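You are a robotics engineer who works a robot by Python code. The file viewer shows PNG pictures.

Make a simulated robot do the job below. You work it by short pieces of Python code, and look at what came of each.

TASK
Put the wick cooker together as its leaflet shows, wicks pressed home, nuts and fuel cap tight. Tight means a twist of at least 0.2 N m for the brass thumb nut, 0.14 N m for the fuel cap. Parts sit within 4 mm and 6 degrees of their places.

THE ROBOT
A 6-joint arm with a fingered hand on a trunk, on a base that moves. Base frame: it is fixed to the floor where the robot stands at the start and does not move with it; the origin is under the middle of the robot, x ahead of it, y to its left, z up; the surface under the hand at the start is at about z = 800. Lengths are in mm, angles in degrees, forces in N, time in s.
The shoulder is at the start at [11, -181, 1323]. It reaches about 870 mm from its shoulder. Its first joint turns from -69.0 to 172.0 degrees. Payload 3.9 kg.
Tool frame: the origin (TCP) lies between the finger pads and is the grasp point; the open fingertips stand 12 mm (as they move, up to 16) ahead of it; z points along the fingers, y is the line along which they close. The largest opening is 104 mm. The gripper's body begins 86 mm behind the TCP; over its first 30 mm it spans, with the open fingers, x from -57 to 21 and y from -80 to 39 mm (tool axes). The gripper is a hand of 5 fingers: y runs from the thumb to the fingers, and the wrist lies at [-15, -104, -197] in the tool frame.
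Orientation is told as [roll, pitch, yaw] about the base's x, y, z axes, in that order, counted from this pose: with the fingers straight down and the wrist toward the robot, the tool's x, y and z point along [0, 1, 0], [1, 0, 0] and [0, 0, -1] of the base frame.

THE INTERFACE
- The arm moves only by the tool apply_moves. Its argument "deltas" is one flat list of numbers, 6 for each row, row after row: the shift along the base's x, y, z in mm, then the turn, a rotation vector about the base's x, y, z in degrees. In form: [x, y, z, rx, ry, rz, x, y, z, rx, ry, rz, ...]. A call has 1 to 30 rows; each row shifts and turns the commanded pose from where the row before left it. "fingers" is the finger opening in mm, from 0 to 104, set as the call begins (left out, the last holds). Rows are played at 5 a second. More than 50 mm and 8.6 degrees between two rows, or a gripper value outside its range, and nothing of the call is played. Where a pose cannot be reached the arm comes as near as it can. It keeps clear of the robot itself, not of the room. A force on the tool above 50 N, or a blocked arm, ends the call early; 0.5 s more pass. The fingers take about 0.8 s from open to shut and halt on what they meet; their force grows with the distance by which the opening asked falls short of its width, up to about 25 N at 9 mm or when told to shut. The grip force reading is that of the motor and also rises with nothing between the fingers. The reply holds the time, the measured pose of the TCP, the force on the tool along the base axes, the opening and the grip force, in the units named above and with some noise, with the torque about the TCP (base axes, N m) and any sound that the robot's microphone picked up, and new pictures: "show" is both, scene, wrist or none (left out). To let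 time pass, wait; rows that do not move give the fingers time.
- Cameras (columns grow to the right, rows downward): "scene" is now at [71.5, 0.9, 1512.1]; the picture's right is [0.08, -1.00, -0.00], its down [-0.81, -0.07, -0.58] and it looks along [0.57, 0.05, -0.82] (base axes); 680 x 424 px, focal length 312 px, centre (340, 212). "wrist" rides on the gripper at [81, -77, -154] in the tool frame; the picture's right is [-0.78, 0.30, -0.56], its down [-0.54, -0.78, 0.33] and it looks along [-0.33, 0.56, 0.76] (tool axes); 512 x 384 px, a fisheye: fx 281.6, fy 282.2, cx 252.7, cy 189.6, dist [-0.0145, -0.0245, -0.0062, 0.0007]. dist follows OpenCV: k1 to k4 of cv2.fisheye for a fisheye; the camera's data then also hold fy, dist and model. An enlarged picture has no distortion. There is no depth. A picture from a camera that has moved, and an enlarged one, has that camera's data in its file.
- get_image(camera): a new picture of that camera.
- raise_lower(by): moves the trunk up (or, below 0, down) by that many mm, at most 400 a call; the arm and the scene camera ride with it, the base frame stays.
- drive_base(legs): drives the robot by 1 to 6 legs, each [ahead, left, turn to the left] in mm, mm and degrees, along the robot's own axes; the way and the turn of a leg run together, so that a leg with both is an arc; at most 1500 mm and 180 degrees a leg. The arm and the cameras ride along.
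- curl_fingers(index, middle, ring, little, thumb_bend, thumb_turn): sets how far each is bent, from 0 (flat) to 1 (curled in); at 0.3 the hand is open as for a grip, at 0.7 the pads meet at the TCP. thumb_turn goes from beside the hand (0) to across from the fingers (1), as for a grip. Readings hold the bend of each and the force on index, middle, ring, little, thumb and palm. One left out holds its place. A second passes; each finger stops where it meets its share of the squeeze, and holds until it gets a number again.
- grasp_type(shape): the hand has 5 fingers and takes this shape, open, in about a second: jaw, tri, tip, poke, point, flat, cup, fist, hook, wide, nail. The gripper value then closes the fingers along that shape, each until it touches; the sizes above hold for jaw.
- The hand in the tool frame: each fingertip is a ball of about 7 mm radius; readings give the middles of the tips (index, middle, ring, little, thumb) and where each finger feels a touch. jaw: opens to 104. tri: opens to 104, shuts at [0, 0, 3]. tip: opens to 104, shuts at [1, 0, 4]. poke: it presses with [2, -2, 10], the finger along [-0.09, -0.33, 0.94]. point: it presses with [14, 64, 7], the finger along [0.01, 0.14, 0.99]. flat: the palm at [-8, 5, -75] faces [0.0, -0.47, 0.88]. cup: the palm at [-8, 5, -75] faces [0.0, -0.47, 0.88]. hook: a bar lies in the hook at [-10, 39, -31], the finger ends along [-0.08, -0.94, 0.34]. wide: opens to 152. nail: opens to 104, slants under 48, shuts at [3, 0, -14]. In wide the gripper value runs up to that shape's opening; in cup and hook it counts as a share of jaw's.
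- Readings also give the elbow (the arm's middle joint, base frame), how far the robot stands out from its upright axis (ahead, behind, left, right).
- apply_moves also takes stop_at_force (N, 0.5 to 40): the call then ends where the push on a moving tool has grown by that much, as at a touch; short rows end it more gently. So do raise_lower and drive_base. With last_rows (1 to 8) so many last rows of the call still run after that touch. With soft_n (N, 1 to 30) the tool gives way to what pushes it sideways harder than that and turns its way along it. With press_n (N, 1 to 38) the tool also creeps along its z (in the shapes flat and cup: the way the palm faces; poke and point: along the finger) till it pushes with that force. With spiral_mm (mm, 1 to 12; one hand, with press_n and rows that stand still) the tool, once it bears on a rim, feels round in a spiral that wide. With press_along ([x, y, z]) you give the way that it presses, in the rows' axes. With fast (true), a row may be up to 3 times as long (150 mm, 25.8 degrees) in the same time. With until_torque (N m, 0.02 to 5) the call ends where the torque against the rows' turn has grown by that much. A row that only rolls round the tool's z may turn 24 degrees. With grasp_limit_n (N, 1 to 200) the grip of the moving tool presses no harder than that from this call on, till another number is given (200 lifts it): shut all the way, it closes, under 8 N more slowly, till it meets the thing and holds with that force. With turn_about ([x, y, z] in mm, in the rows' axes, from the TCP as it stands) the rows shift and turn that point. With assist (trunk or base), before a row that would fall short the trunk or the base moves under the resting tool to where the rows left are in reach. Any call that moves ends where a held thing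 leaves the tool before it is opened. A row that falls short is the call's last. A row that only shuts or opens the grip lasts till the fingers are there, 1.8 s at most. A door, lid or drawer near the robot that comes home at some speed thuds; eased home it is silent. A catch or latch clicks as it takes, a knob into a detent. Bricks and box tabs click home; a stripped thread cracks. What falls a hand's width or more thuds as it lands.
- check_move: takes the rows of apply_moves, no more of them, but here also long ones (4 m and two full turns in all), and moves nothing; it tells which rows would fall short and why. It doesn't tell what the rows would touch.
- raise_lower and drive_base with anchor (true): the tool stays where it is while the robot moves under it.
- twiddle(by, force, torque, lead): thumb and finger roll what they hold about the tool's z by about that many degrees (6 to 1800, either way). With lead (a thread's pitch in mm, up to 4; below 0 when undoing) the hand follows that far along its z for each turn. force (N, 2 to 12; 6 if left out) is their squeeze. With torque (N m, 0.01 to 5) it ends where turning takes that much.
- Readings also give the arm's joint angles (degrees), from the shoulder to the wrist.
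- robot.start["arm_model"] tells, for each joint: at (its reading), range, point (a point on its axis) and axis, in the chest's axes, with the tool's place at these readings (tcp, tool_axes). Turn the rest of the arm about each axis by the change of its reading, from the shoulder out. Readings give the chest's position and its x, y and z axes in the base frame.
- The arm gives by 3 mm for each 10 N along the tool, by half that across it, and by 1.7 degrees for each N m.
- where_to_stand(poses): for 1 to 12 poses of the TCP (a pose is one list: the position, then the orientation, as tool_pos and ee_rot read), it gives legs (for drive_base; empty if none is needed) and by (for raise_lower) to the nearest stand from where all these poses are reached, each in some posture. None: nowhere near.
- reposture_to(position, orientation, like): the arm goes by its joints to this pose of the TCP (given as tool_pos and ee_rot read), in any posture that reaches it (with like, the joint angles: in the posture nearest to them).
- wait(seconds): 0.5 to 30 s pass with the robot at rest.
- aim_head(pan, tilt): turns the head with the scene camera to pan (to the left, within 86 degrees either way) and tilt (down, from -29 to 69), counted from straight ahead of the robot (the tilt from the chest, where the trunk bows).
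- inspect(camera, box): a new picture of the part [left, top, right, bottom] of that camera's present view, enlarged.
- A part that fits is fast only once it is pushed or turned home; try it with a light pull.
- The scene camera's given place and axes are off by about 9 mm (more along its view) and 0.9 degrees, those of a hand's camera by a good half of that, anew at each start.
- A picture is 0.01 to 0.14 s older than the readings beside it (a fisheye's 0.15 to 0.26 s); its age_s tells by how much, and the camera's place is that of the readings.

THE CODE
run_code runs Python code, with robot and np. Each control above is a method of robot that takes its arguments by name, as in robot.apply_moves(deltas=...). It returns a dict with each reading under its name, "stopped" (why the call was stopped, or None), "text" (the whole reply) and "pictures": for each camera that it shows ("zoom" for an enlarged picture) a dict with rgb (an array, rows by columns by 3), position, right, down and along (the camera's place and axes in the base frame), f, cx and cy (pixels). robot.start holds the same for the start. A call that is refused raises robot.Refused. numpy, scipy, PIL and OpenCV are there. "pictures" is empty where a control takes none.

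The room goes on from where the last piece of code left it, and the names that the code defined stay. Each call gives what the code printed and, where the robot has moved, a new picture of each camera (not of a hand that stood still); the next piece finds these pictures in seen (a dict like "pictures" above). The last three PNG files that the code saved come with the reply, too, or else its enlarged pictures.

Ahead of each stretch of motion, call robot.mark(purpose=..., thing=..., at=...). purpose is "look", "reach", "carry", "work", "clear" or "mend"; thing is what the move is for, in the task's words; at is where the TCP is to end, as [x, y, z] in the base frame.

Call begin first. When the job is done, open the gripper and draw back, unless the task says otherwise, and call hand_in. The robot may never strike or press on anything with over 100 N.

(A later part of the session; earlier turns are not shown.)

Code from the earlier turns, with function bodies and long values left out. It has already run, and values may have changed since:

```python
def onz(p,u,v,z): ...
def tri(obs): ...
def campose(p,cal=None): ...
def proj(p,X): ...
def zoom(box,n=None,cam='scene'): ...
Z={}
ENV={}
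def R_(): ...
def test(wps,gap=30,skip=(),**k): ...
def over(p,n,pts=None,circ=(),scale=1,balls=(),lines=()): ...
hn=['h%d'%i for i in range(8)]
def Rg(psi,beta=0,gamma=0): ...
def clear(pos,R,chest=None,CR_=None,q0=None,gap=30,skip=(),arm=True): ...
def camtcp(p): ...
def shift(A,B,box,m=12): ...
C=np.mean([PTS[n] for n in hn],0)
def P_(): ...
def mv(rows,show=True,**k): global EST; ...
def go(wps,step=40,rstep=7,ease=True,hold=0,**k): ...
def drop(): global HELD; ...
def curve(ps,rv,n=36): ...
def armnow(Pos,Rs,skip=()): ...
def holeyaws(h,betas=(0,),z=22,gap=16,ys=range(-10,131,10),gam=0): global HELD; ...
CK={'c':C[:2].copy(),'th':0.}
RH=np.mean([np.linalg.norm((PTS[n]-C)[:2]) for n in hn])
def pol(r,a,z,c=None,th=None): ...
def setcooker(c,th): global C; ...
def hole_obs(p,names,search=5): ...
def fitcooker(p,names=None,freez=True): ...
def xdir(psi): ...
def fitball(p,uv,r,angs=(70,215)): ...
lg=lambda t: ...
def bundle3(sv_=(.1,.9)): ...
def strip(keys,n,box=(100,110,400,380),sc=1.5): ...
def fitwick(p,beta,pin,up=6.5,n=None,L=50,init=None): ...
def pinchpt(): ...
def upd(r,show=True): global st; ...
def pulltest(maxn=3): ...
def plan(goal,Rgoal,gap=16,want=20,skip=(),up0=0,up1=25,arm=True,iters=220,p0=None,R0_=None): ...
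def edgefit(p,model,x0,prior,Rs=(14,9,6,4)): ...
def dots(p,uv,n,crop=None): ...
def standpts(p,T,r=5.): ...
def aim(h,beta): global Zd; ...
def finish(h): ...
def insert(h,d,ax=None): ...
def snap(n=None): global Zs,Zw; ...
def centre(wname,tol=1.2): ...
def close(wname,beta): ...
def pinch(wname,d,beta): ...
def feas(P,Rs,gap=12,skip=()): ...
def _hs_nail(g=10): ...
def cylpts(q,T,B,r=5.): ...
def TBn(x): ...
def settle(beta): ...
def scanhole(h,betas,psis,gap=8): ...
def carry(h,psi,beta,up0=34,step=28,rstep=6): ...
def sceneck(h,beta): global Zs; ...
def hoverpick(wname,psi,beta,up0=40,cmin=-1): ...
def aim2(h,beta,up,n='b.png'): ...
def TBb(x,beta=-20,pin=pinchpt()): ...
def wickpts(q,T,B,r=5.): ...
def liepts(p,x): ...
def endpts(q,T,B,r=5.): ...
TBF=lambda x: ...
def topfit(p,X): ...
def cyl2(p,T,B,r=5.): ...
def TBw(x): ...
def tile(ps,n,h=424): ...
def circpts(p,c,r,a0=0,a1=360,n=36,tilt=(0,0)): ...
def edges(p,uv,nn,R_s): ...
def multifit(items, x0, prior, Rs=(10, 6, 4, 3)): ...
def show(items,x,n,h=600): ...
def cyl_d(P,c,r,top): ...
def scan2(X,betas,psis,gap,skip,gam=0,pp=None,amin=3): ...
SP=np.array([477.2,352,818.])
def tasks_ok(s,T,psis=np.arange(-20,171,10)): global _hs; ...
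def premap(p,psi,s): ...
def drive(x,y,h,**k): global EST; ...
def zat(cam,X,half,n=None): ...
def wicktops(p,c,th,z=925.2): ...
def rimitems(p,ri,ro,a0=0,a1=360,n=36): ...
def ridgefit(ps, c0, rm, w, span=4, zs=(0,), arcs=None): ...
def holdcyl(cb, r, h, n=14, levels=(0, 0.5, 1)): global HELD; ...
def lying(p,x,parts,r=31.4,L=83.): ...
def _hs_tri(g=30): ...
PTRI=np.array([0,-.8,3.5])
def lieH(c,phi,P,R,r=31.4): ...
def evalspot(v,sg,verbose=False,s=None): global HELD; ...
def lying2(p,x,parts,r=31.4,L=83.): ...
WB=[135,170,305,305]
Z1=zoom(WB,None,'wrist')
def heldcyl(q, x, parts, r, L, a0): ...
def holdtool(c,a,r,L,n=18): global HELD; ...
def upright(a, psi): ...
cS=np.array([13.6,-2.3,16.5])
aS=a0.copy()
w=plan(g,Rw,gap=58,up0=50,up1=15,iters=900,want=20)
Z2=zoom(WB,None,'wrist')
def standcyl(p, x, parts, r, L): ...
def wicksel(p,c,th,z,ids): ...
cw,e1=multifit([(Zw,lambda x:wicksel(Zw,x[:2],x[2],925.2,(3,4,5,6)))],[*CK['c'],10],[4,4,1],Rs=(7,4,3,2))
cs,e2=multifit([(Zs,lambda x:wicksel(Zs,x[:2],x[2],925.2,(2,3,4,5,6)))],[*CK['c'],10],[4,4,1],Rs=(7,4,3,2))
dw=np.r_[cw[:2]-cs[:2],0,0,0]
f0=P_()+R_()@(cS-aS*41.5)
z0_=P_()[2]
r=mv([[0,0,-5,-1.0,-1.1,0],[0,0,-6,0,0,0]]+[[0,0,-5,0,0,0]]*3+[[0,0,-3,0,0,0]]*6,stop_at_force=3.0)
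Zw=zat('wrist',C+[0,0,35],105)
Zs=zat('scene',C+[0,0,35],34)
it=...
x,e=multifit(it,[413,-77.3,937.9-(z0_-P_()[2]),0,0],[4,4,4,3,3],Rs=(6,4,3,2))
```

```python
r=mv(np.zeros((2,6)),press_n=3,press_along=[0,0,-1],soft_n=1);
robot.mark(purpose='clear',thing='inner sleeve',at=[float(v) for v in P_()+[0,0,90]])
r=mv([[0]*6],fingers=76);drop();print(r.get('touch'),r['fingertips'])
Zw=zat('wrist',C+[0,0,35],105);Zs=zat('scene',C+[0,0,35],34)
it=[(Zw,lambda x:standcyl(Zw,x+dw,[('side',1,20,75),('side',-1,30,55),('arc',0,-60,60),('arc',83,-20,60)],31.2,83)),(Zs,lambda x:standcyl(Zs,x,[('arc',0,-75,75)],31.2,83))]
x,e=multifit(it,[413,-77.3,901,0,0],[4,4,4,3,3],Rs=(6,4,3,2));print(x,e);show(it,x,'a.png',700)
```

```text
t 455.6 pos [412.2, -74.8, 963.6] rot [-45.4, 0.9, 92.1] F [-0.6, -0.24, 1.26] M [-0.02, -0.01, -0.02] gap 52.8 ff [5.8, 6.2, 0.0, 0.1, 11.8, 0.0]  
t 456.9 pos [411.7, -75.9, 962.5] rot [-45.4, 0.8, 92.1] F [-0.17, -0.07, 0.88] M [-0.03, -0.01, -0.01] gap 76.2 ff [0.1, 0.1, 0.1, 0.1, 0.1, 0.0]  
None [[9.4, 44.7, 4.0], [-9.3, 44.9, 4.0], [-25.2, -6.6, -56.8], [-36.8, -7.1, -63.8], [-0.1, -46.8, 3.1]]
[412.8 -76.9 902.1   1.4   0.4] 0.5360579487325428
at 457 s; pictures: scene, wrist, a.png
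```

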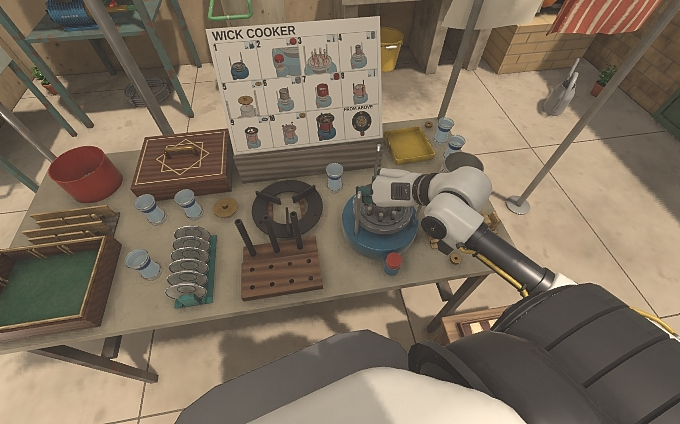

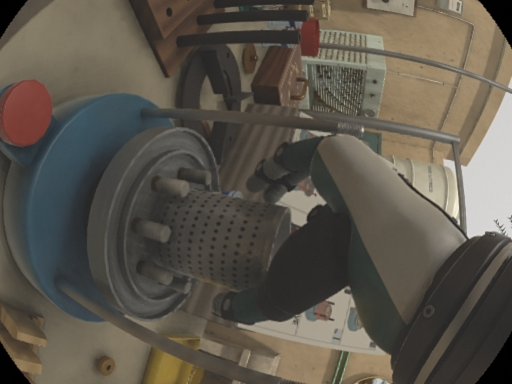

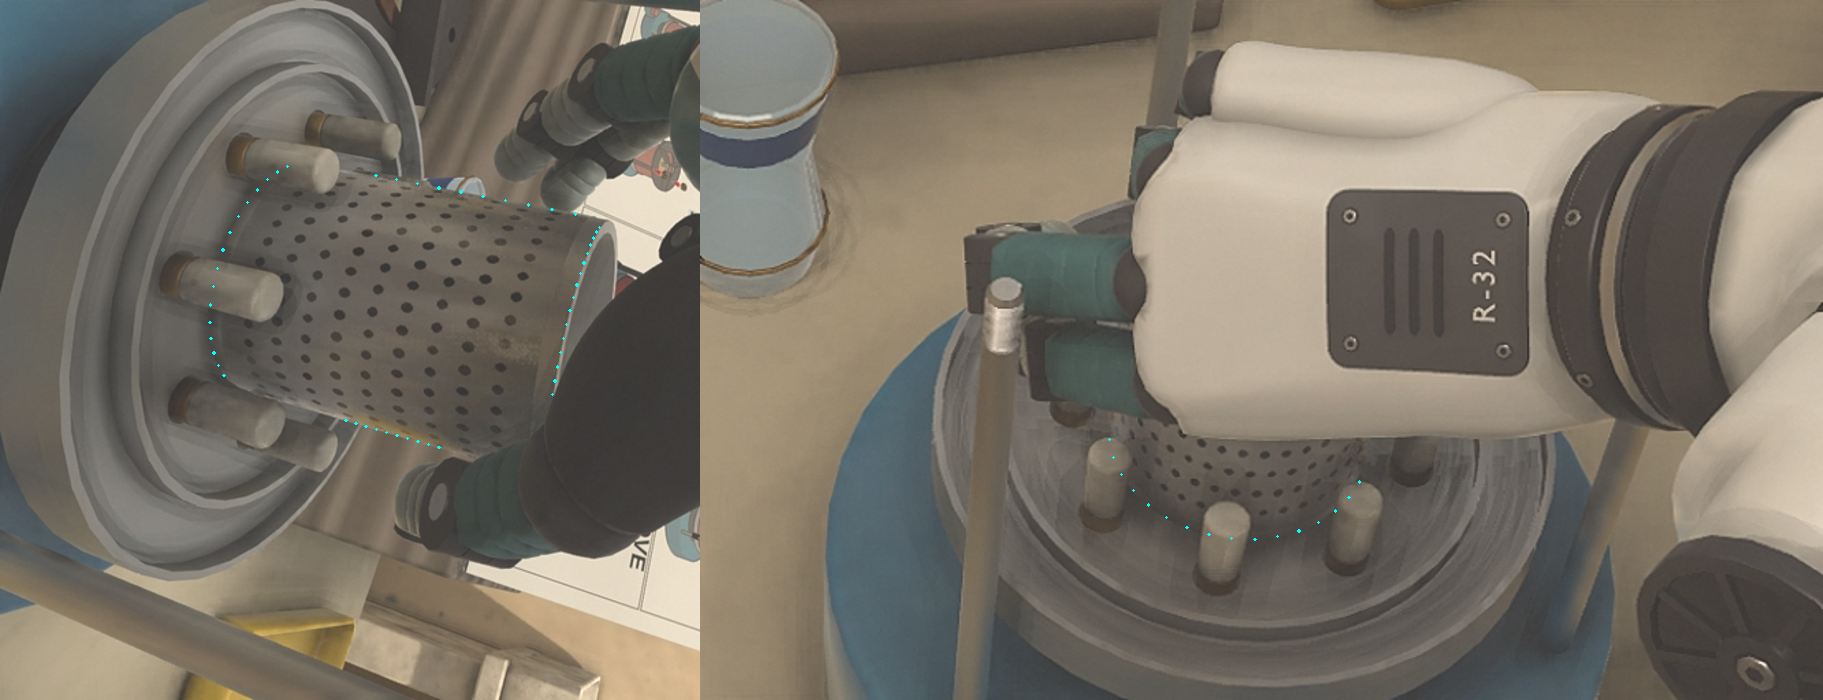

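```python
ENV['inner']=(np.array(CK['c']),31.5,984)
a,b,c=Z['w2_red'],Z['s_red'],zat('scene',[580,770,860],36);Z['s3_red']=c
tile([a,b,c],'a.png',424)
print(tri([(b,(990-680),163),(c,*proj(c,onz(b,990-680,163,890)))]))
HC={};T=[('spick',[477.2,352,819],(0,),26,('spreader',),PTRI,_hs_tri,(0,100)),('splace',[*C[:2],996],(0,),26,('inner',),PTRI,_hs_tri,(0,60))]
res=[]
for x in(-170,-110,-50):
  for y in(50,130,210):
    for h in(20,35,50,65,80):
      for dz in(0,):
        o=tasks_ok((x,y,h,dz),T);res.append(((x,y,h,dz),[len(v) for v in o],o))
print({k:[(int(l[0]),int(l[2])) for l in v] for k,v in HC.items()})
for r in res:
    if r[1][0]: print(r[0],r[1],[[p[0] for p in v] for v in r[2]])
```

```text
(array([569.3, 761.6, 890. ]), array([0., 0.]))
{('spick',): [(-20, 10), (-10, 12), (0, 14), (10, 12), (20, 11), (30, 11), (40, 13), (50, 16), (60, 12), (70, 10), (80, 9), (90, 10), (100, 8), (110, 6)], ('splace',): [(-20, 37), (-10, 34), (0, 33), (10, 31), (20, 29), (30, 30), (40, 33), (50, 35), (60, 33), (70, 32), (80, 33), (90, 35), (100, 37), (110, 34), (120, 33), (130, 31), (140, 29), (150, 30), (160, 33), (170, 35)]}
(-170, 50, 50, 0) [5, 0] [[20, 30, 40, 50, 60], []]
(-170, 50, 65, 0) [9, 0] [[-20, -10, 0, 10, 50, 60, 70, 80, 90], []]
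(-170, 50, 80, 0) [2, 0] [[-20, -10], []]
(-170, 130, 35, 0) [4, 0] [[20, 30, 40, 50], []]
(-170, 130, 50, 0) [12, 0] [[-20, -10, 0, 10, 20, 30, 40, 50, 60, 70, 80, 90], []]
(-170, 130, 65, 0) [10, 0] [[-20, -10, 0, 50, 60, 70, 80, 90, 100, 110], []]
(-170, 130, 80, 0) [1, 0] [[-20], []]
(-170, 210, 20, 0) [1, 2] [[30], [-20, 90]]
(-170, 210, 35, 0) [11, 0] [[-20, -10, 0, 10, 20, 30, 40, 50, 60, 70, 80], []]
(-170, 210, 50, 0) [13, 0] [[-20, -10, 0, 10, 20, 30, 40, 50, 60, 70, 80, 90, 100], []]
(-170, 210, 65, 0) [3, 0] [[-20, -10, 0], []]
(-110, 50, 35, 0) [3, 0] [[40, 50, 60], []]
(-110, 50, 50, 0) [10, 0] [[-10, 0, 10, 20, 40, 50, 60, 70, 80, 90], []]
(-110, 50, 65, 0) [9, 0] [[-20, -10, 0, 60, 70, 80, 90, 100, 110], []]
(-110, 130, 35, 0) [7, 0] [[30, 40, 50, 60, 70, 80, 90], []]
(-110, 130, 50, 0) [11, 0] [[-20, -10, 0, 10, 20, 60, 70, 80, 90, 100, 110], []]
(-110, 130, 65, 0) [8, 0] [[-20, -10, 60, 70, 80, 90, 100, 110], []]
(-110, 210, 20, 0) [3, 0] [[60, 70, 80], []]
(-110, 210, 35, 0) [11, 0] [[10, 20, 30, 40, 50, 60, 70, 80, 90, 100, 110], []]
(-110, 210, 50, 0) [10, 0] [[-20, -10, 0, 10, 60, 70, 80, 90, 100, 110], []]
(-110, 210, 65, 0) [1, 0] [[-20], []]
(-50, 50, 35, 0) [2, 0] [[80, 90], []]
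(-50, 50, 50, 0) [7, 0] [[-20, 60, 70, 80, 90, 100, 110], []]
(-50, 50, 65, 0) [2, 0] [[-20, -10], []]
(-50, 130, 35, 0) [5, 0] [[70, 80, 90, 100, 110], []]
(-50, 130, 50, 0) [5, 0] [[70, 80, 90, 100, 110], []]
(-50, 130, 65, 0) [1, 0] [[-20], []]
(-50, 210, 20, 0) [3, 0] [[90, 100, 110], []]
(-50, 210, 35, 0) [6, 0] [[60, 70, 80, 90, 100, 110], []]
(-50, 210, 50, 0) [5, 0] [[70, 80, 90, 100, 110], []]
at 457 s; pictures: a.png
```

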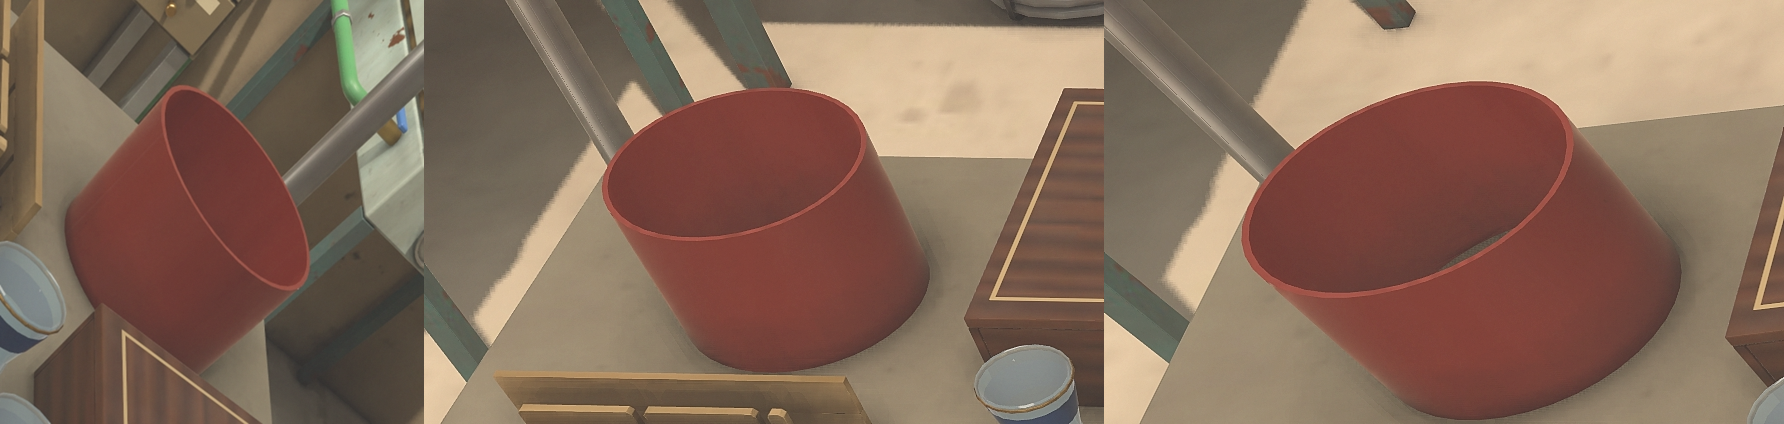

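```python
X0,rr=tri([(a,236*512/424,188*512/424),(b,735-424,163),(c,1408-1104,190)]);print(X0,rr)
it=[(p,lambda x,p=p:circpts(p,x[:3],x[3])) for p in(a,b,c)]+[(p,lambda x,p=p:circpts(p,x[:3],x[3]-x[4])) for p in(b,c)]
x,e=multifit(it,[*X0,71,3],[9,9,9,5,1],Rs=(10,6,3,2));print('casing',x,e);show(it,x,'a.png',424);xred=x
s=(-110,55,53);p,psi=premap([470,335,1085],66,s);print(p,psi)
robot.mark(purpose='clear',thing='inner sleeve',at=[float(v) for v in p])
w=plan(p,Rg(psi,0),gap=76,up0=45,up1=0,iters=400);ok,cl=test(w,gap=76)
```

```text
[569.7 761.7 890.2] [2.6 0.6 2.3]
casing [568.1 757.5 894.3  68.7   0.1] 0.7221350601387249
[ 533.7   -3.4 1085. ] 35.3
plan [([412.0, -75.0, 1008.0], [-45.0, 1.0, 92.0]), ([436.0, -61.0, 1049.0], [-34.0, -4.0, 77.0]), ([516.0, -14.0, 1080.0], [-5.0, -2.0, 42.0]), ([534.0, -3.0, 1085.0], [0.0, 0.0, 35.0])]
13 rows; every row is in reach ; clear [(3, 'inner', 'hand34'), (14, 'rodL', 'hand7'), (18, 'rodR', 'hand40'), (21, 'rodL', 'hand6')] q [ 39.  17.   0.  96.  25. -98.  -7.]
at 457 s; pictures: scene, wrist, a.png
```

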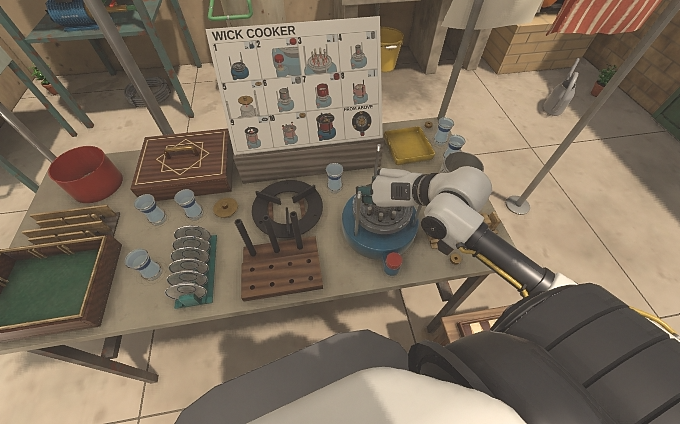

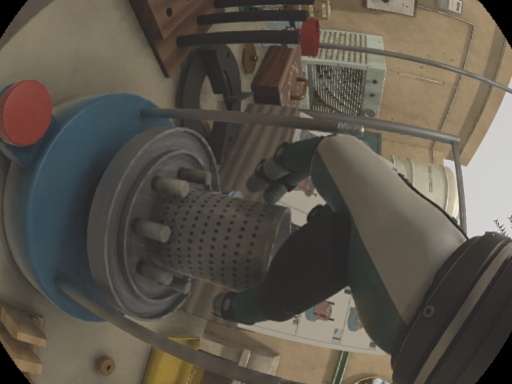

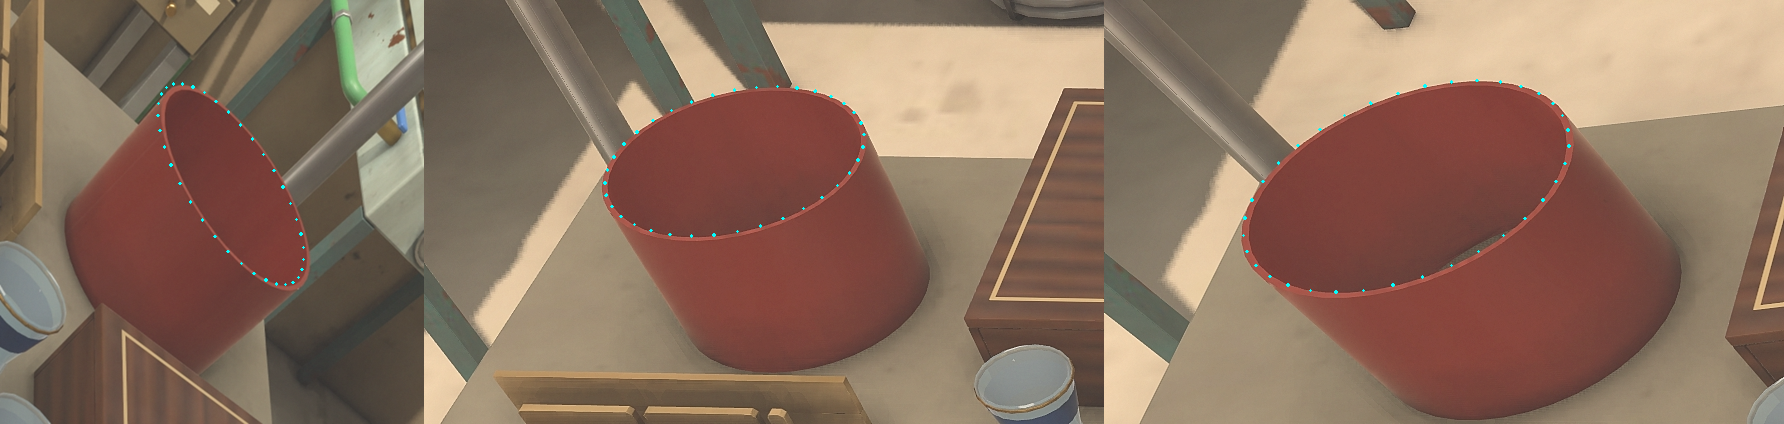

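```python
r=go(w,hold=2,step=38)
Zw=zat('wrist',C+[0,0,60],70);Zs=zat('scene',C+[0,0,50],32)
c=ridgefit([Zs],[413,-77.3,984],29.8,3.1,span=2,zs=(0,));it=rimitems(Zs,28.3,31.2)+[(Zs,lambda x:standcyl(Zs,[x[0],x[1],x[2]-83,0,0],[('side',1,30,80),('side',-1,30,80)],31.2,83))]
x,e=multifit(it,c,[.5,3,3],Rs=(3,2));print(c,x,e);show(it+rimitems(Zw,28.3,31.2),x,'a.png',700)
Z['s4_outer']=zat('scene',[565,-325,850],32)
```

```text
t 461.1 pos [532.4, -3.2, 1083.5] rot [0.3, 0.1, 35.4] F [0.08, -0.05, 0.01] M [0.01, 0.03, -0.01] gap 76.2 ff [0.0, 0.0, 0.1, 0.1, 0.0, 0.1]  
[415.  -77.3 984. ] [417.8 -77.5 980.7] 0.39126810854144356
at 461 s; pictures: scene, wrist, a.png
```

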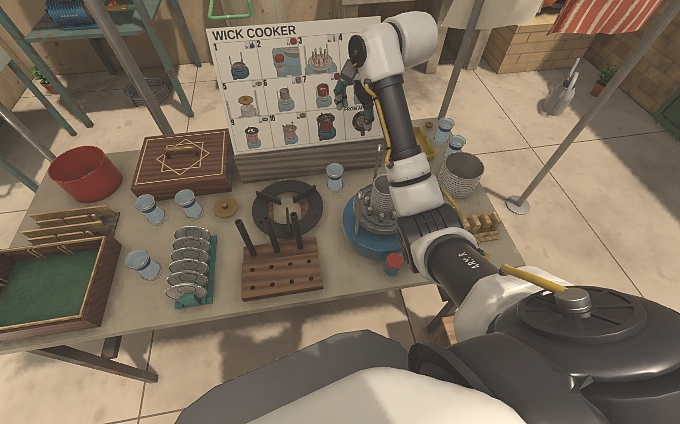

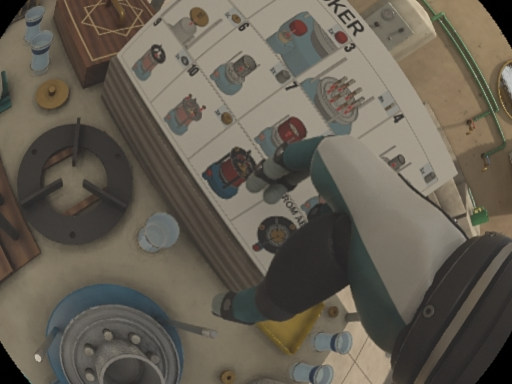

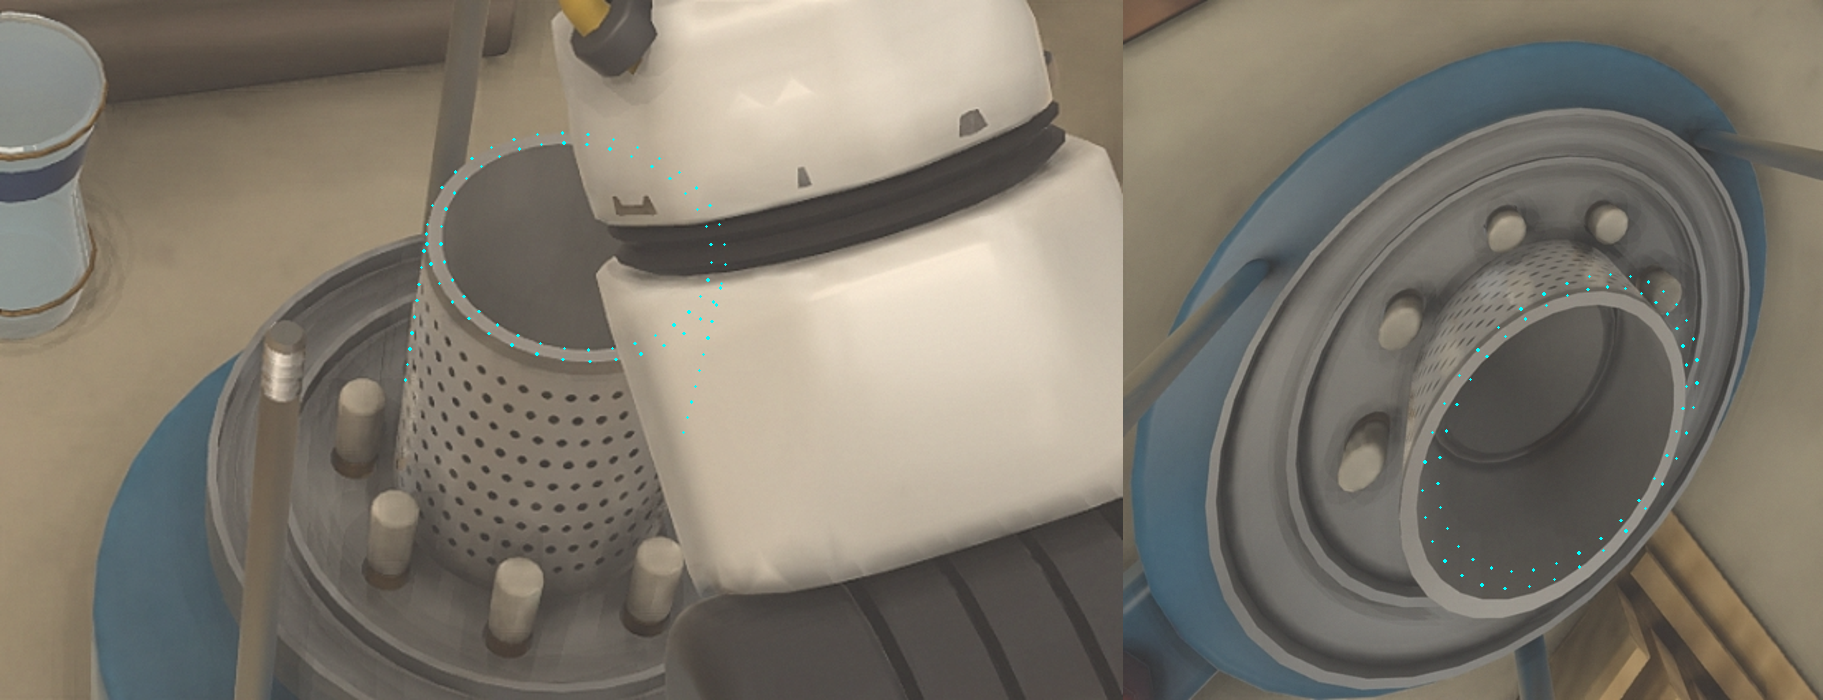

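```python
it=rimitems(Zs,28.3,31.2,10,190)+rimitems(Zw,28.3,31.2)
c=ridgefit([Zs,Zw],[414,-77.5,984],29.8,3.1,span=3,zs=(-1,0,1,2,3),arcs=[(10,190),(0,360)]);x,e=multifit(it,c,[3,3,3],Rs=(4,3,2));print(c,x,e);show(it,x,'a.png',700)
print(multifit([(Zw,lambda x:wicksel(Zw,x[:2],x[2],925.2,(5,6,7)))],[*CK['c'],10],[4,4,1],Rs=(7,4,3,2)),multifit([(Zs,lambda x:wicksel(Zs,x[:2],x[2],925.2,(3,4,5,6)))],[*CK['c'],10],[4,4,1],Rs=(7,4,3,2)))
Z['w4_spr']=zat('wrist',SP,26);Z['w4_plate']=zat('wrist',[477,180,815],70);Z['w4_nut3']=zat('wrist',[840,-286,806],40)
```

```text
[413.5 -77.  986. ] [413.6 -76.9 985.6] 0.6120396705328972
(array([412.1, -77.8,   9.8]), np.float64(0.6850325636228372)) (array([412.7, -77.3,  10.1]), np.float64(0.31409448108996035))
at 461 s; pictures: a.png
```

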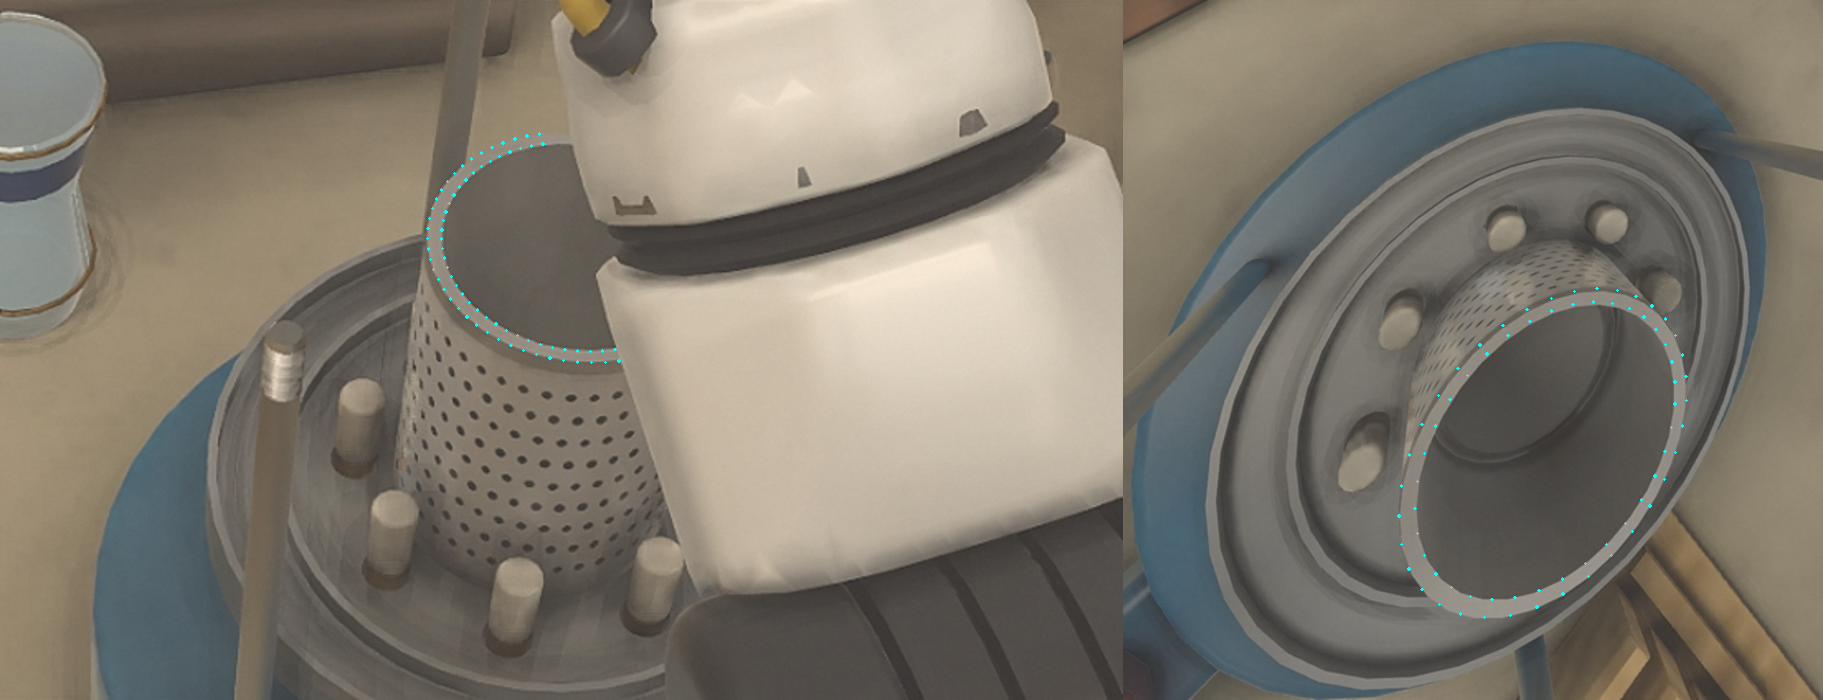

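```python
Za=zat('scene',C+[-25,0,5],16);Zb=zat('wrist',C+[0,10,5],32)
def ov2(p,n,circ,gain=1.8):
    q={**p,'rgb':np.clip(p['rgb'].astype(float)*gain/1.35,0,255)};over(q,n,{},circ=circ,scale=2)
ov2(Za,'a.png',[(np.r_[412.7,-77.3,900],31.2)]);ov2(Zb,'b.png',[(np.r_[412.1,-77.8,900],31.2)])
p=Z['s2_deck'];ov2(p,'c.png',[(np.r_[413.6,-78,900],28.3)])
```

```text
at 461 s; pictures: a.png, b.png, c.png
```

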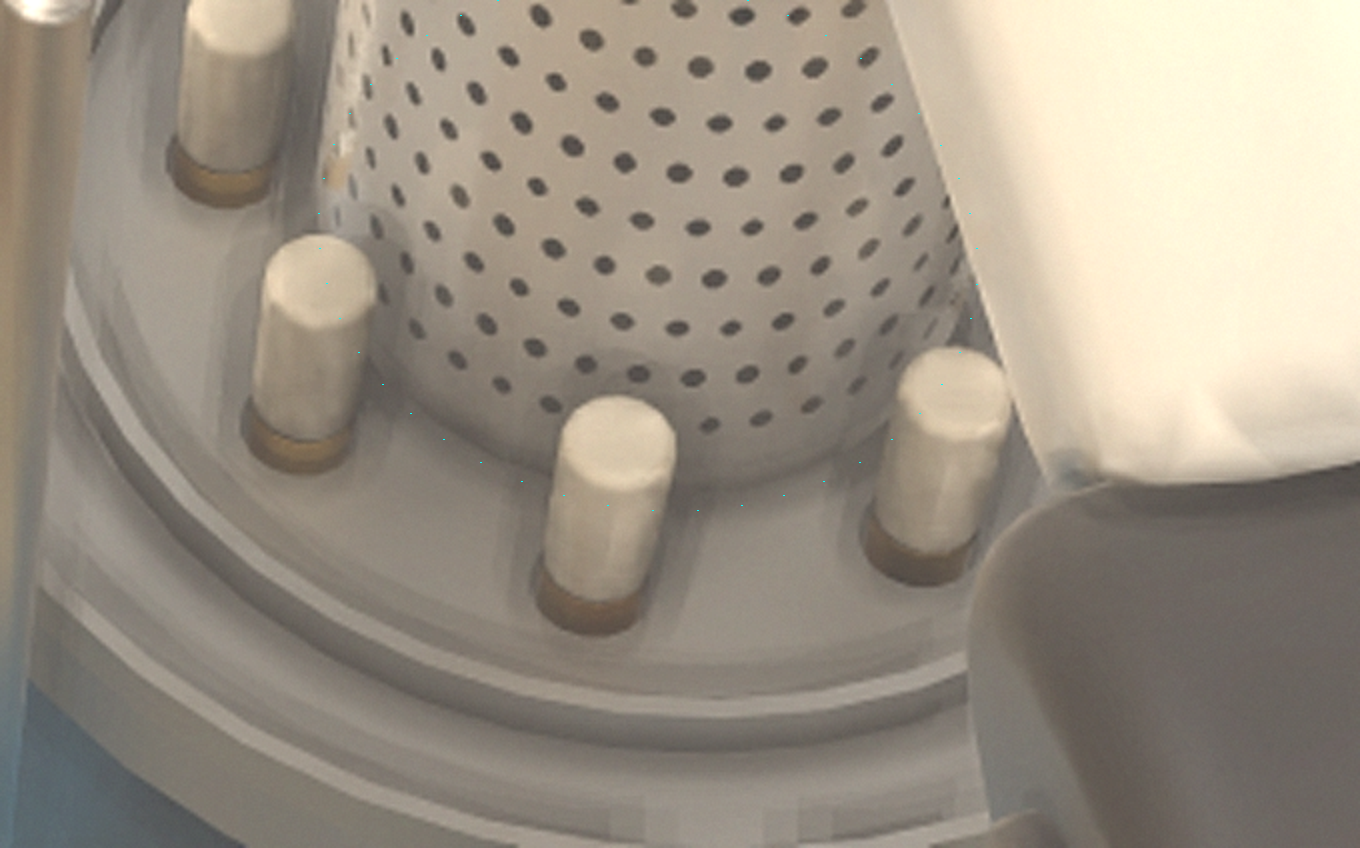

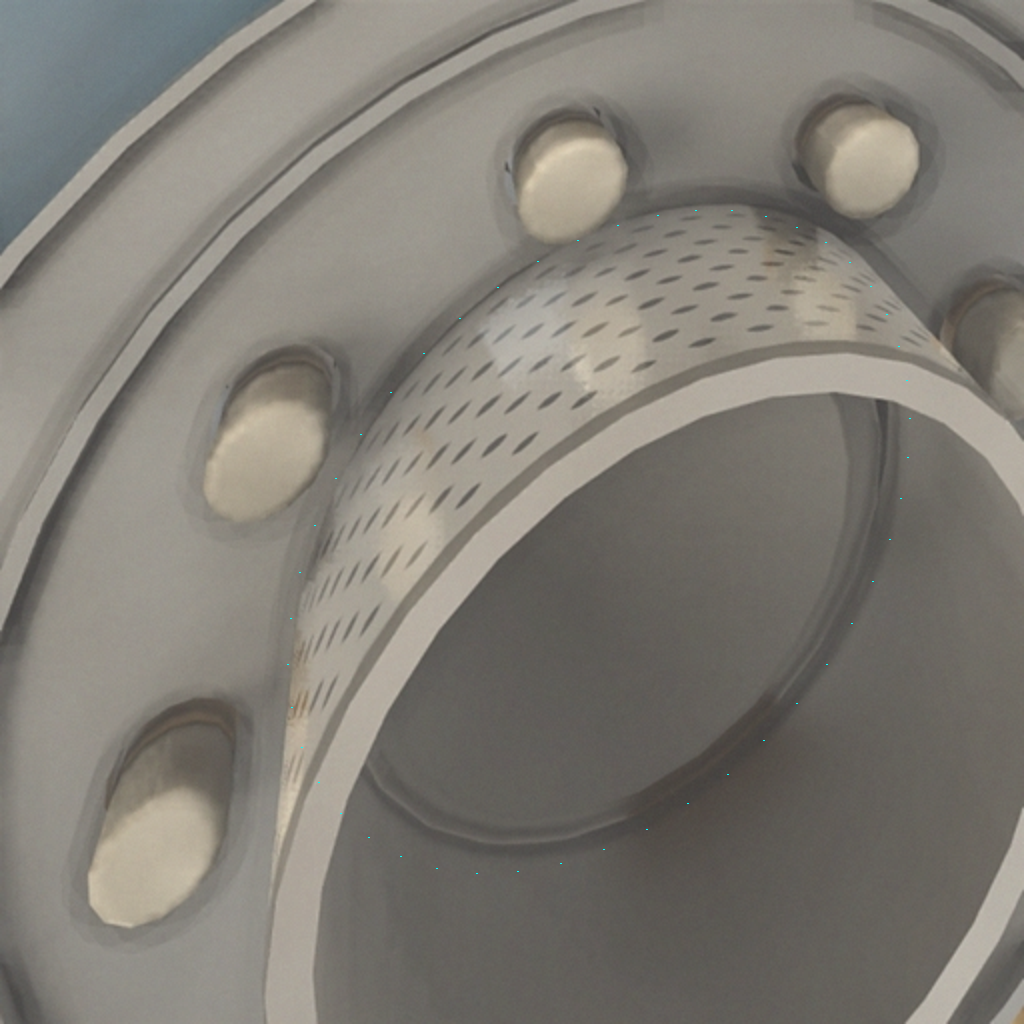

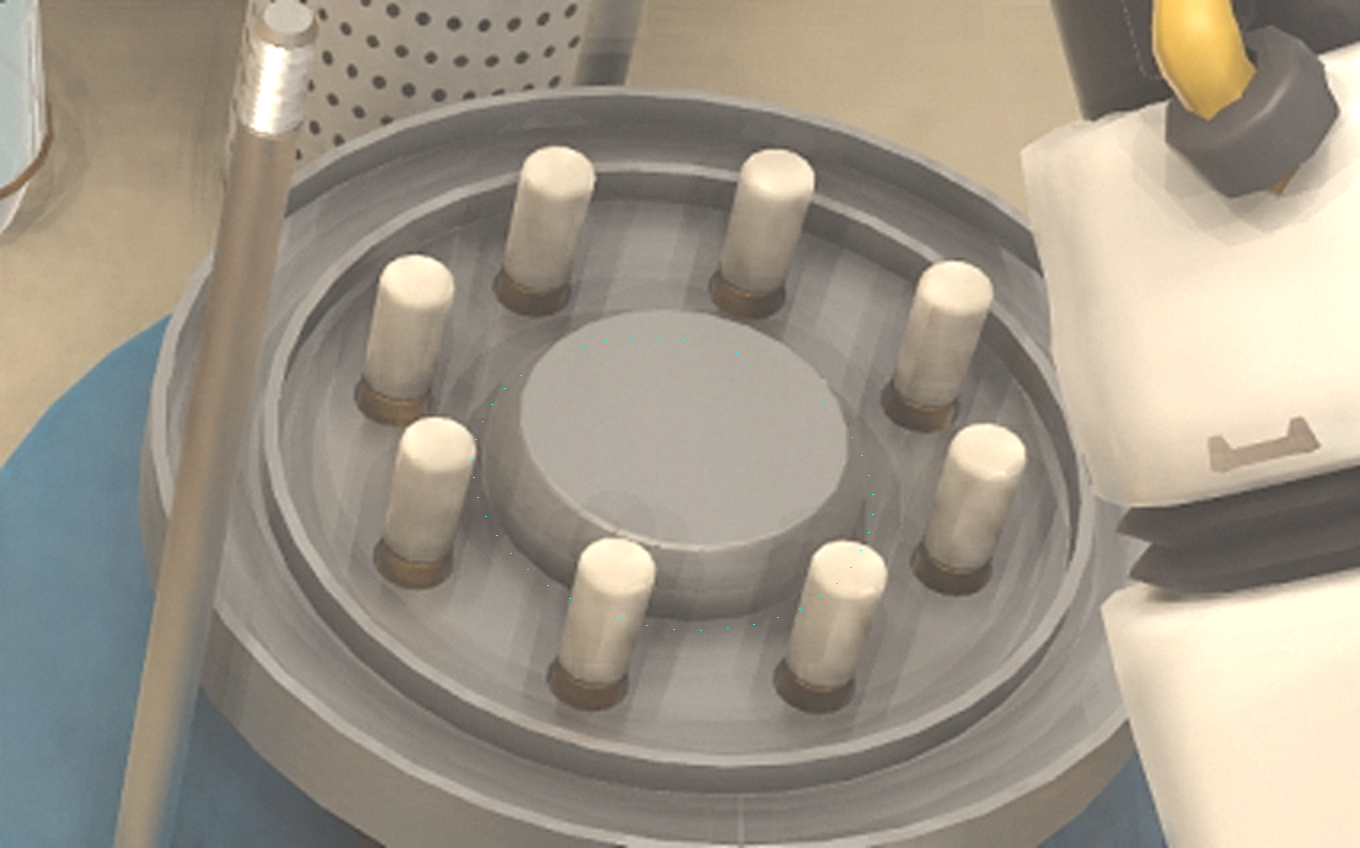

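```python
ENV['inner']=(np.array([413.5,-77.]),31.5,986);setcooker([412.7,-77.4],10.0)
for k in('rodB','rodL','rodR'): ENV[k]=(ENV[k][0],4,1026)
robot.mark(purpose='reach',thing='spreader',at=[477.2,352.,822.])
r=drive(-110,55,53);upd(robot.wait(seconds=.6),False)
Zw=zat('wrist',SP,26);Zs=zat('scene',SP,18);tile([Zs,Zw],'a.png',500)
scan2([477.2,352,819],(-15,0,15),np.arange(30,111,10),26,('spreader',),pp=PTRI)
```

```text
t 463.2 pos [470.6, 332.9, 1083.9] rot [0.2, 0.1, 66.0] F [0.8, 0.1, 0.1] M [0.0, -0.02, 0.0] gap 76.2 ff [0.0, 0.1, 0.0, 0.0, 0.1, 0.1]  
base [-113.7, 55.4, 53.0]
-15 [(30, 9, 28, 0, 50, -55, 61), (40, 11, 20, 0, 56, -52, 61), (50, 8, 13, 0, 60, -51, 65), (60, 7, 10, 0, 63, -50, 73), (70, 8, 12, 0, 66, -52, 85), (80, 7, 20, 0, 66, -54, 100), (100, 6, 33, 0, 63, -60, 134), (110, 7, 42, 0, 58, -64, 151)]
0 [(30, 11, 8, 0, 60, -54, 76), (40, 13, 9, 0, 63, -53, 86), (50, 16, 15, 0, 63, -54, 99), (60, 12, 24, 0, 63, -55, 113), (70, 10, 31, 0, 61, -57, 129), (80, 9, 39, 0, 57, -60, 145), (90, 10, 50, 0, 51, -64, 162), (100, 8, 50, 0, 41, -67, 171), (110, 6, 30, 2, 18, -66, 175)]
15 [(30, 8, 5, 0, 66, -50, 98), (40, 8, 15, 0, 65, -52, 116), (50, 6, 24, 0, 62, -54, 135), (60, 3, 35, 0, 56, -57, 154)]
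at 464 s; pictures: scene, wrist, a.png
```

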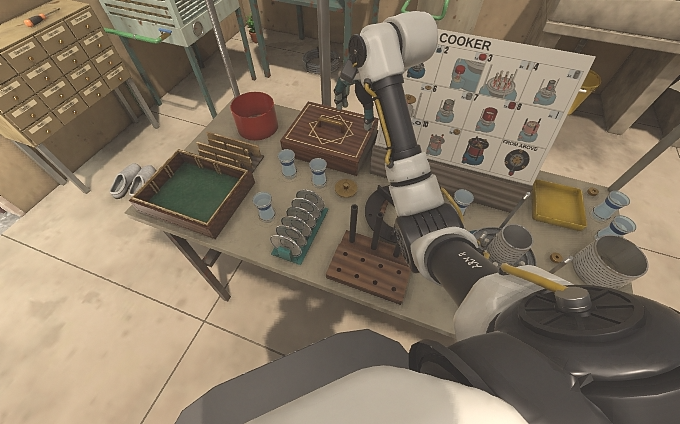

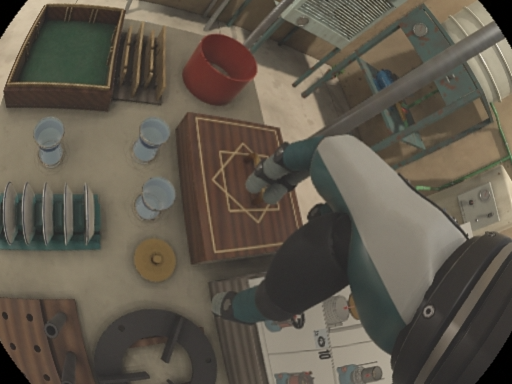

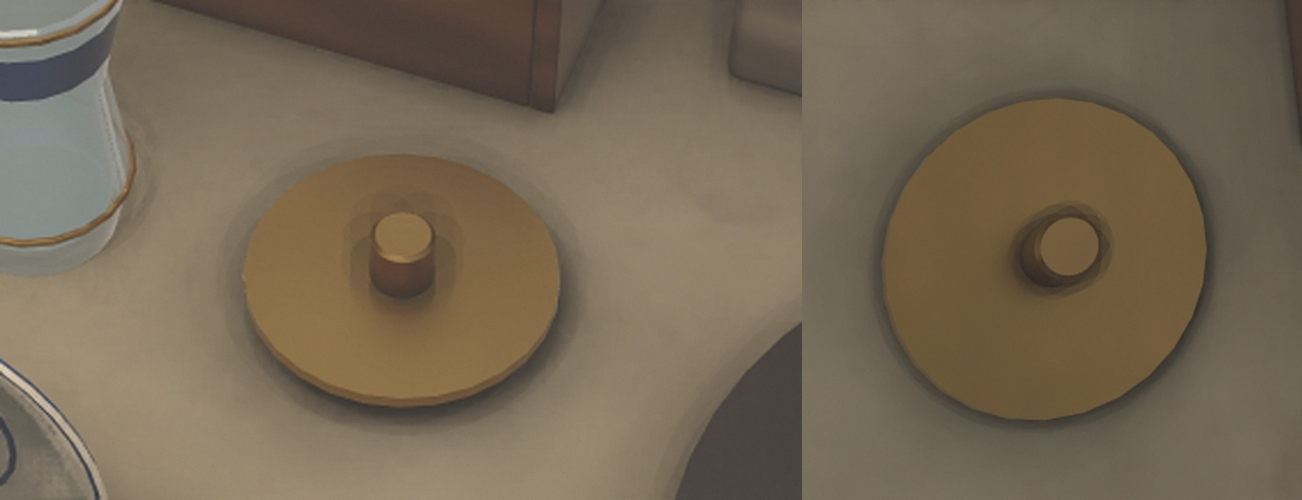

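```python
it=[(Zw,lambda x:circpts(Zw,x[:3],x[3])),(Zs,lambda x:circpts(Zs,x[:3],x[3],-50,150,24)),(Zw,lambda x:circpts(Zw,[x[0],x[1],x[4]],6.1,n=14)),(Zs,lambda x:circpts(Zs,[x[0],x[1],x[4]],6.1,n=14))]
x,e=multifit(it,[477.2,352,810,35,823],[4,4,3,2,3],Rs=(9,5,3,2));print('spreader',x,e);xs_=x
a=zat('wrist',[569,759,860],46);b=zat('scene',[569,759,860],30);Z['w5_red']=a;Z['s5_red']=b
c=ridgefit([a,b],[569,759,892],68.5,3,span=4,zs=(-3,-1,1,3));it2=[(p,lambda x,p=p:circpts(p,x[:3],x[3])) for p in(a,b)]+[(p,lambda x,p=p:circpts(p,x[:3],x[3]-x[4])) for p in(a,b)]
xred,e=multifit(it2,[*c,70,3],[3,3,3,2,.5],Rs=(2,1.5));print('casing',c,xred,e);show(it2,xred,'b.png',600)
Rw=Rg(64,0);g=np.r_[xs_[:2],xs_[2]+8.5]-Rw@PTRI
w=[(g+[0,0,120],Rw),(g+[0,0,26],Rw)];ok,cl=test(w,gap=50)
if ok and cl>8:
    r=go(w,hold=3,fingers=28,step=40);print(r['fingertips'])
    Zw=zat('wrist',SP,55);it=[(Zw,lambda x:circpts(Zw,[x[0],x[1],xs_[2]],xs_[3],70,270,24)),(Zw,lambda x:circpts(Zw,[x[0],x[1],xs_[4]],6.1,n=14))]
    x,e=multifit(it,xs_[:2],[3,3],Rs=(9,5,3,2));tc,Rt=camtcp(Zw);print(x,e,tc,P_());show(it,x,'a.png',700)
```

```text
spreader [475.8 349.9 813.7  33.9 826.7] 0.9656488959207001
casing [567.  756.5 895. ] [568.1 757.6 893.9  70.    2.7] 0.5211514180258687
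7 rows; every row is in reach ; clear [(16, 'glass1', 'hand6'), (18, 'glass1', 'hand4'), (22, 'wbox', 'hand16'), (23, 'plate', 'hand37')] q [ 28.  10.   0.  70.  19. -62. -17.]
t 466.0 pos [475.9, 348.6, 851.0] rot [0.3, -0.1, 64.2] F [0.13, 0.41, -0.37] M [-0.03, -0.01, -0.03] gap 28.6 ff [0.2, 0.0, 0.1, 0.0, 0.0, 0.1]  
[[8.8, 20.7, 3.9], [-9.8, 19.9, 4.5], [-25.1, -6.6, -54.4], [-36.1, -8.4, -61.9], [0.1, -21.2, 2.5]]
[476.3 349.8] 1.364060047525921 [476.  348.  851.4] [476.  349.5 851.3]
at 466 s; pictures: scene, wrist, b.png, a.png
```

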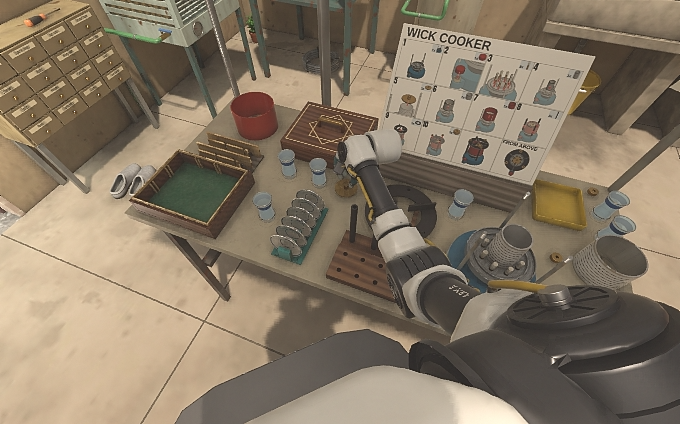

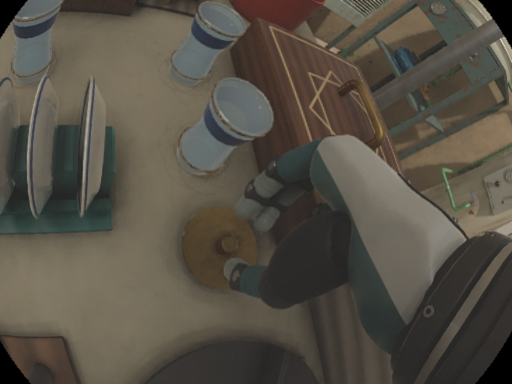

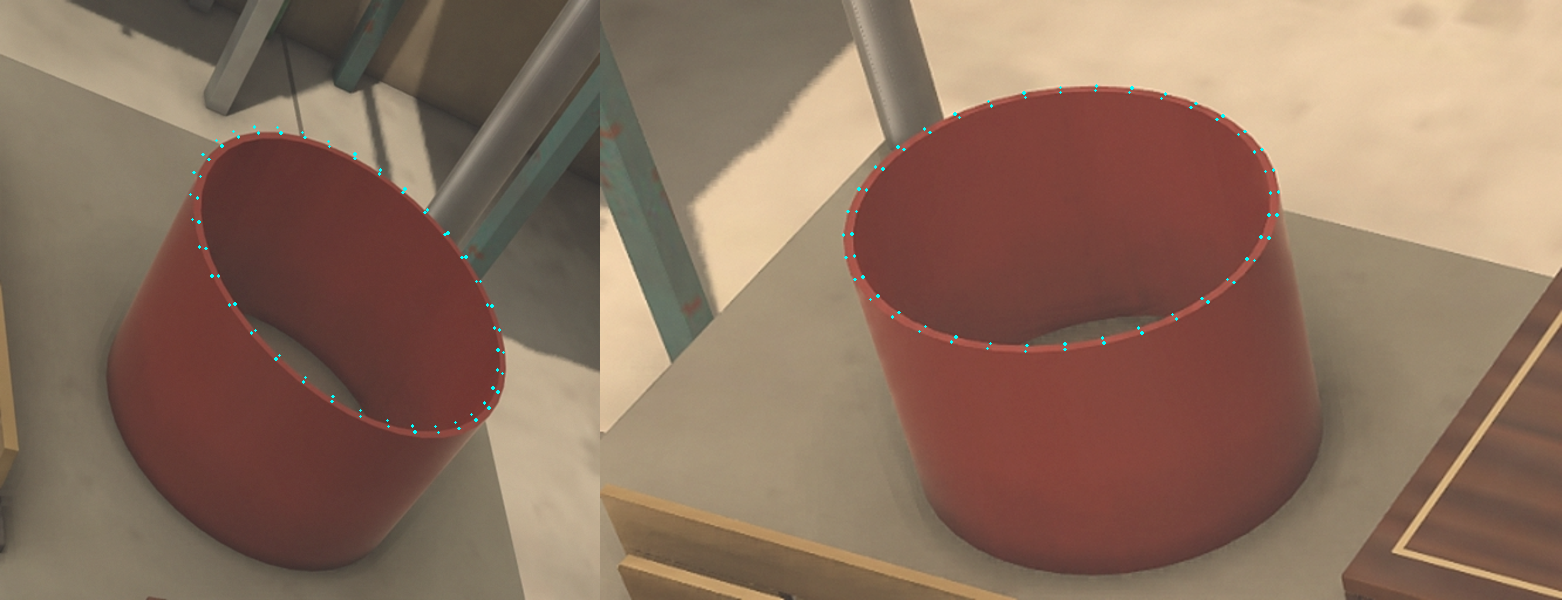

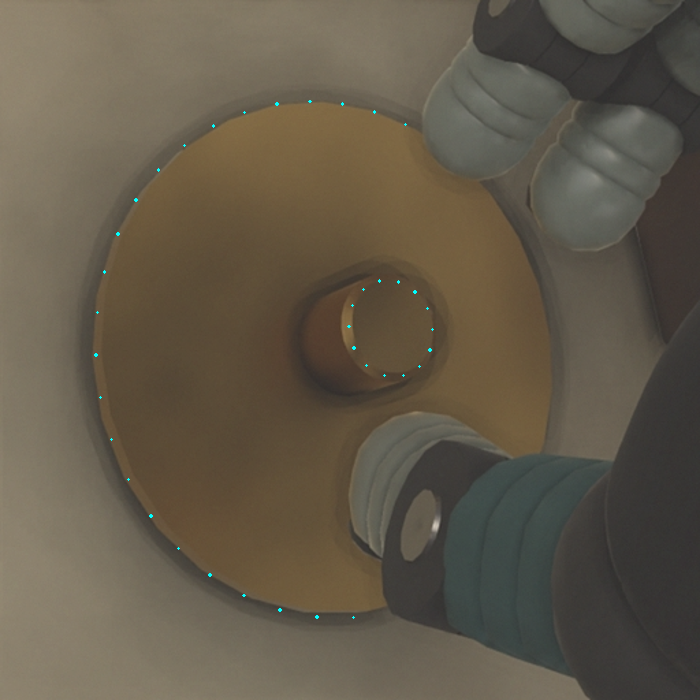

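```python
d=np.r_[x[:2]+[1.0,.5],0]-(tc+Rt@PTRI)
r=mv([[d[0],d[1],-10,0,0,0],[0,0,-8,0,0,0]]+[[0,0,-3,0,0,0]]*6,stop_at_force=2.0);print(r['fingertips'],r.get('touch'))
Zw=zat('wrist',SP,55);tc,Rt=camtcp(Zw)
it=[(Zw,lambda x:circpts(Zw,[x[0],x[1],x[2]-3],34.3,120,270,24)),(Zw,lambda x:circpts(Zw,[x[0],x[1],x[2]+13],6.1,n=14))]
x,e=multifit(it,[477,350.5,tc[2]-11.7],[3,3,.5],Rs=(14,9,5,3,2));print(x,e,tc,'knob in tool',Rt.T@(x-tc));show(it,x,'a.png',700)
```

```text
t 468.3 pos [479.6, 352.5, 823.6] rot [0.3, -0.1, 64.2] F [-0.3, -0.7, 0.2] M [0.0, 0.02, -0.02] gap 28.6 ff [0.0, 0.1, 0.0, 0.1, 0.4, 0.0] STOP stopped in row 8: the force on the tool changed by as much as was aske 
[[8.8, 20.7, 3.9], [-9.8, 19.9, 4.5], [-25.1, -6.6, -54.4], [-36.1, -8.4, -61.9], [0.1, -21.2, 2.5]] [None, None, None, None, [5.0, -25.4, 11.6]]
[478.3 351.  809.2] 0.4130019680661151 [478.1 352.1 822.8] knob in tool [-0.7 -0.9 13.6]
at 468 s; pictures: scene, wrist, a.png
```

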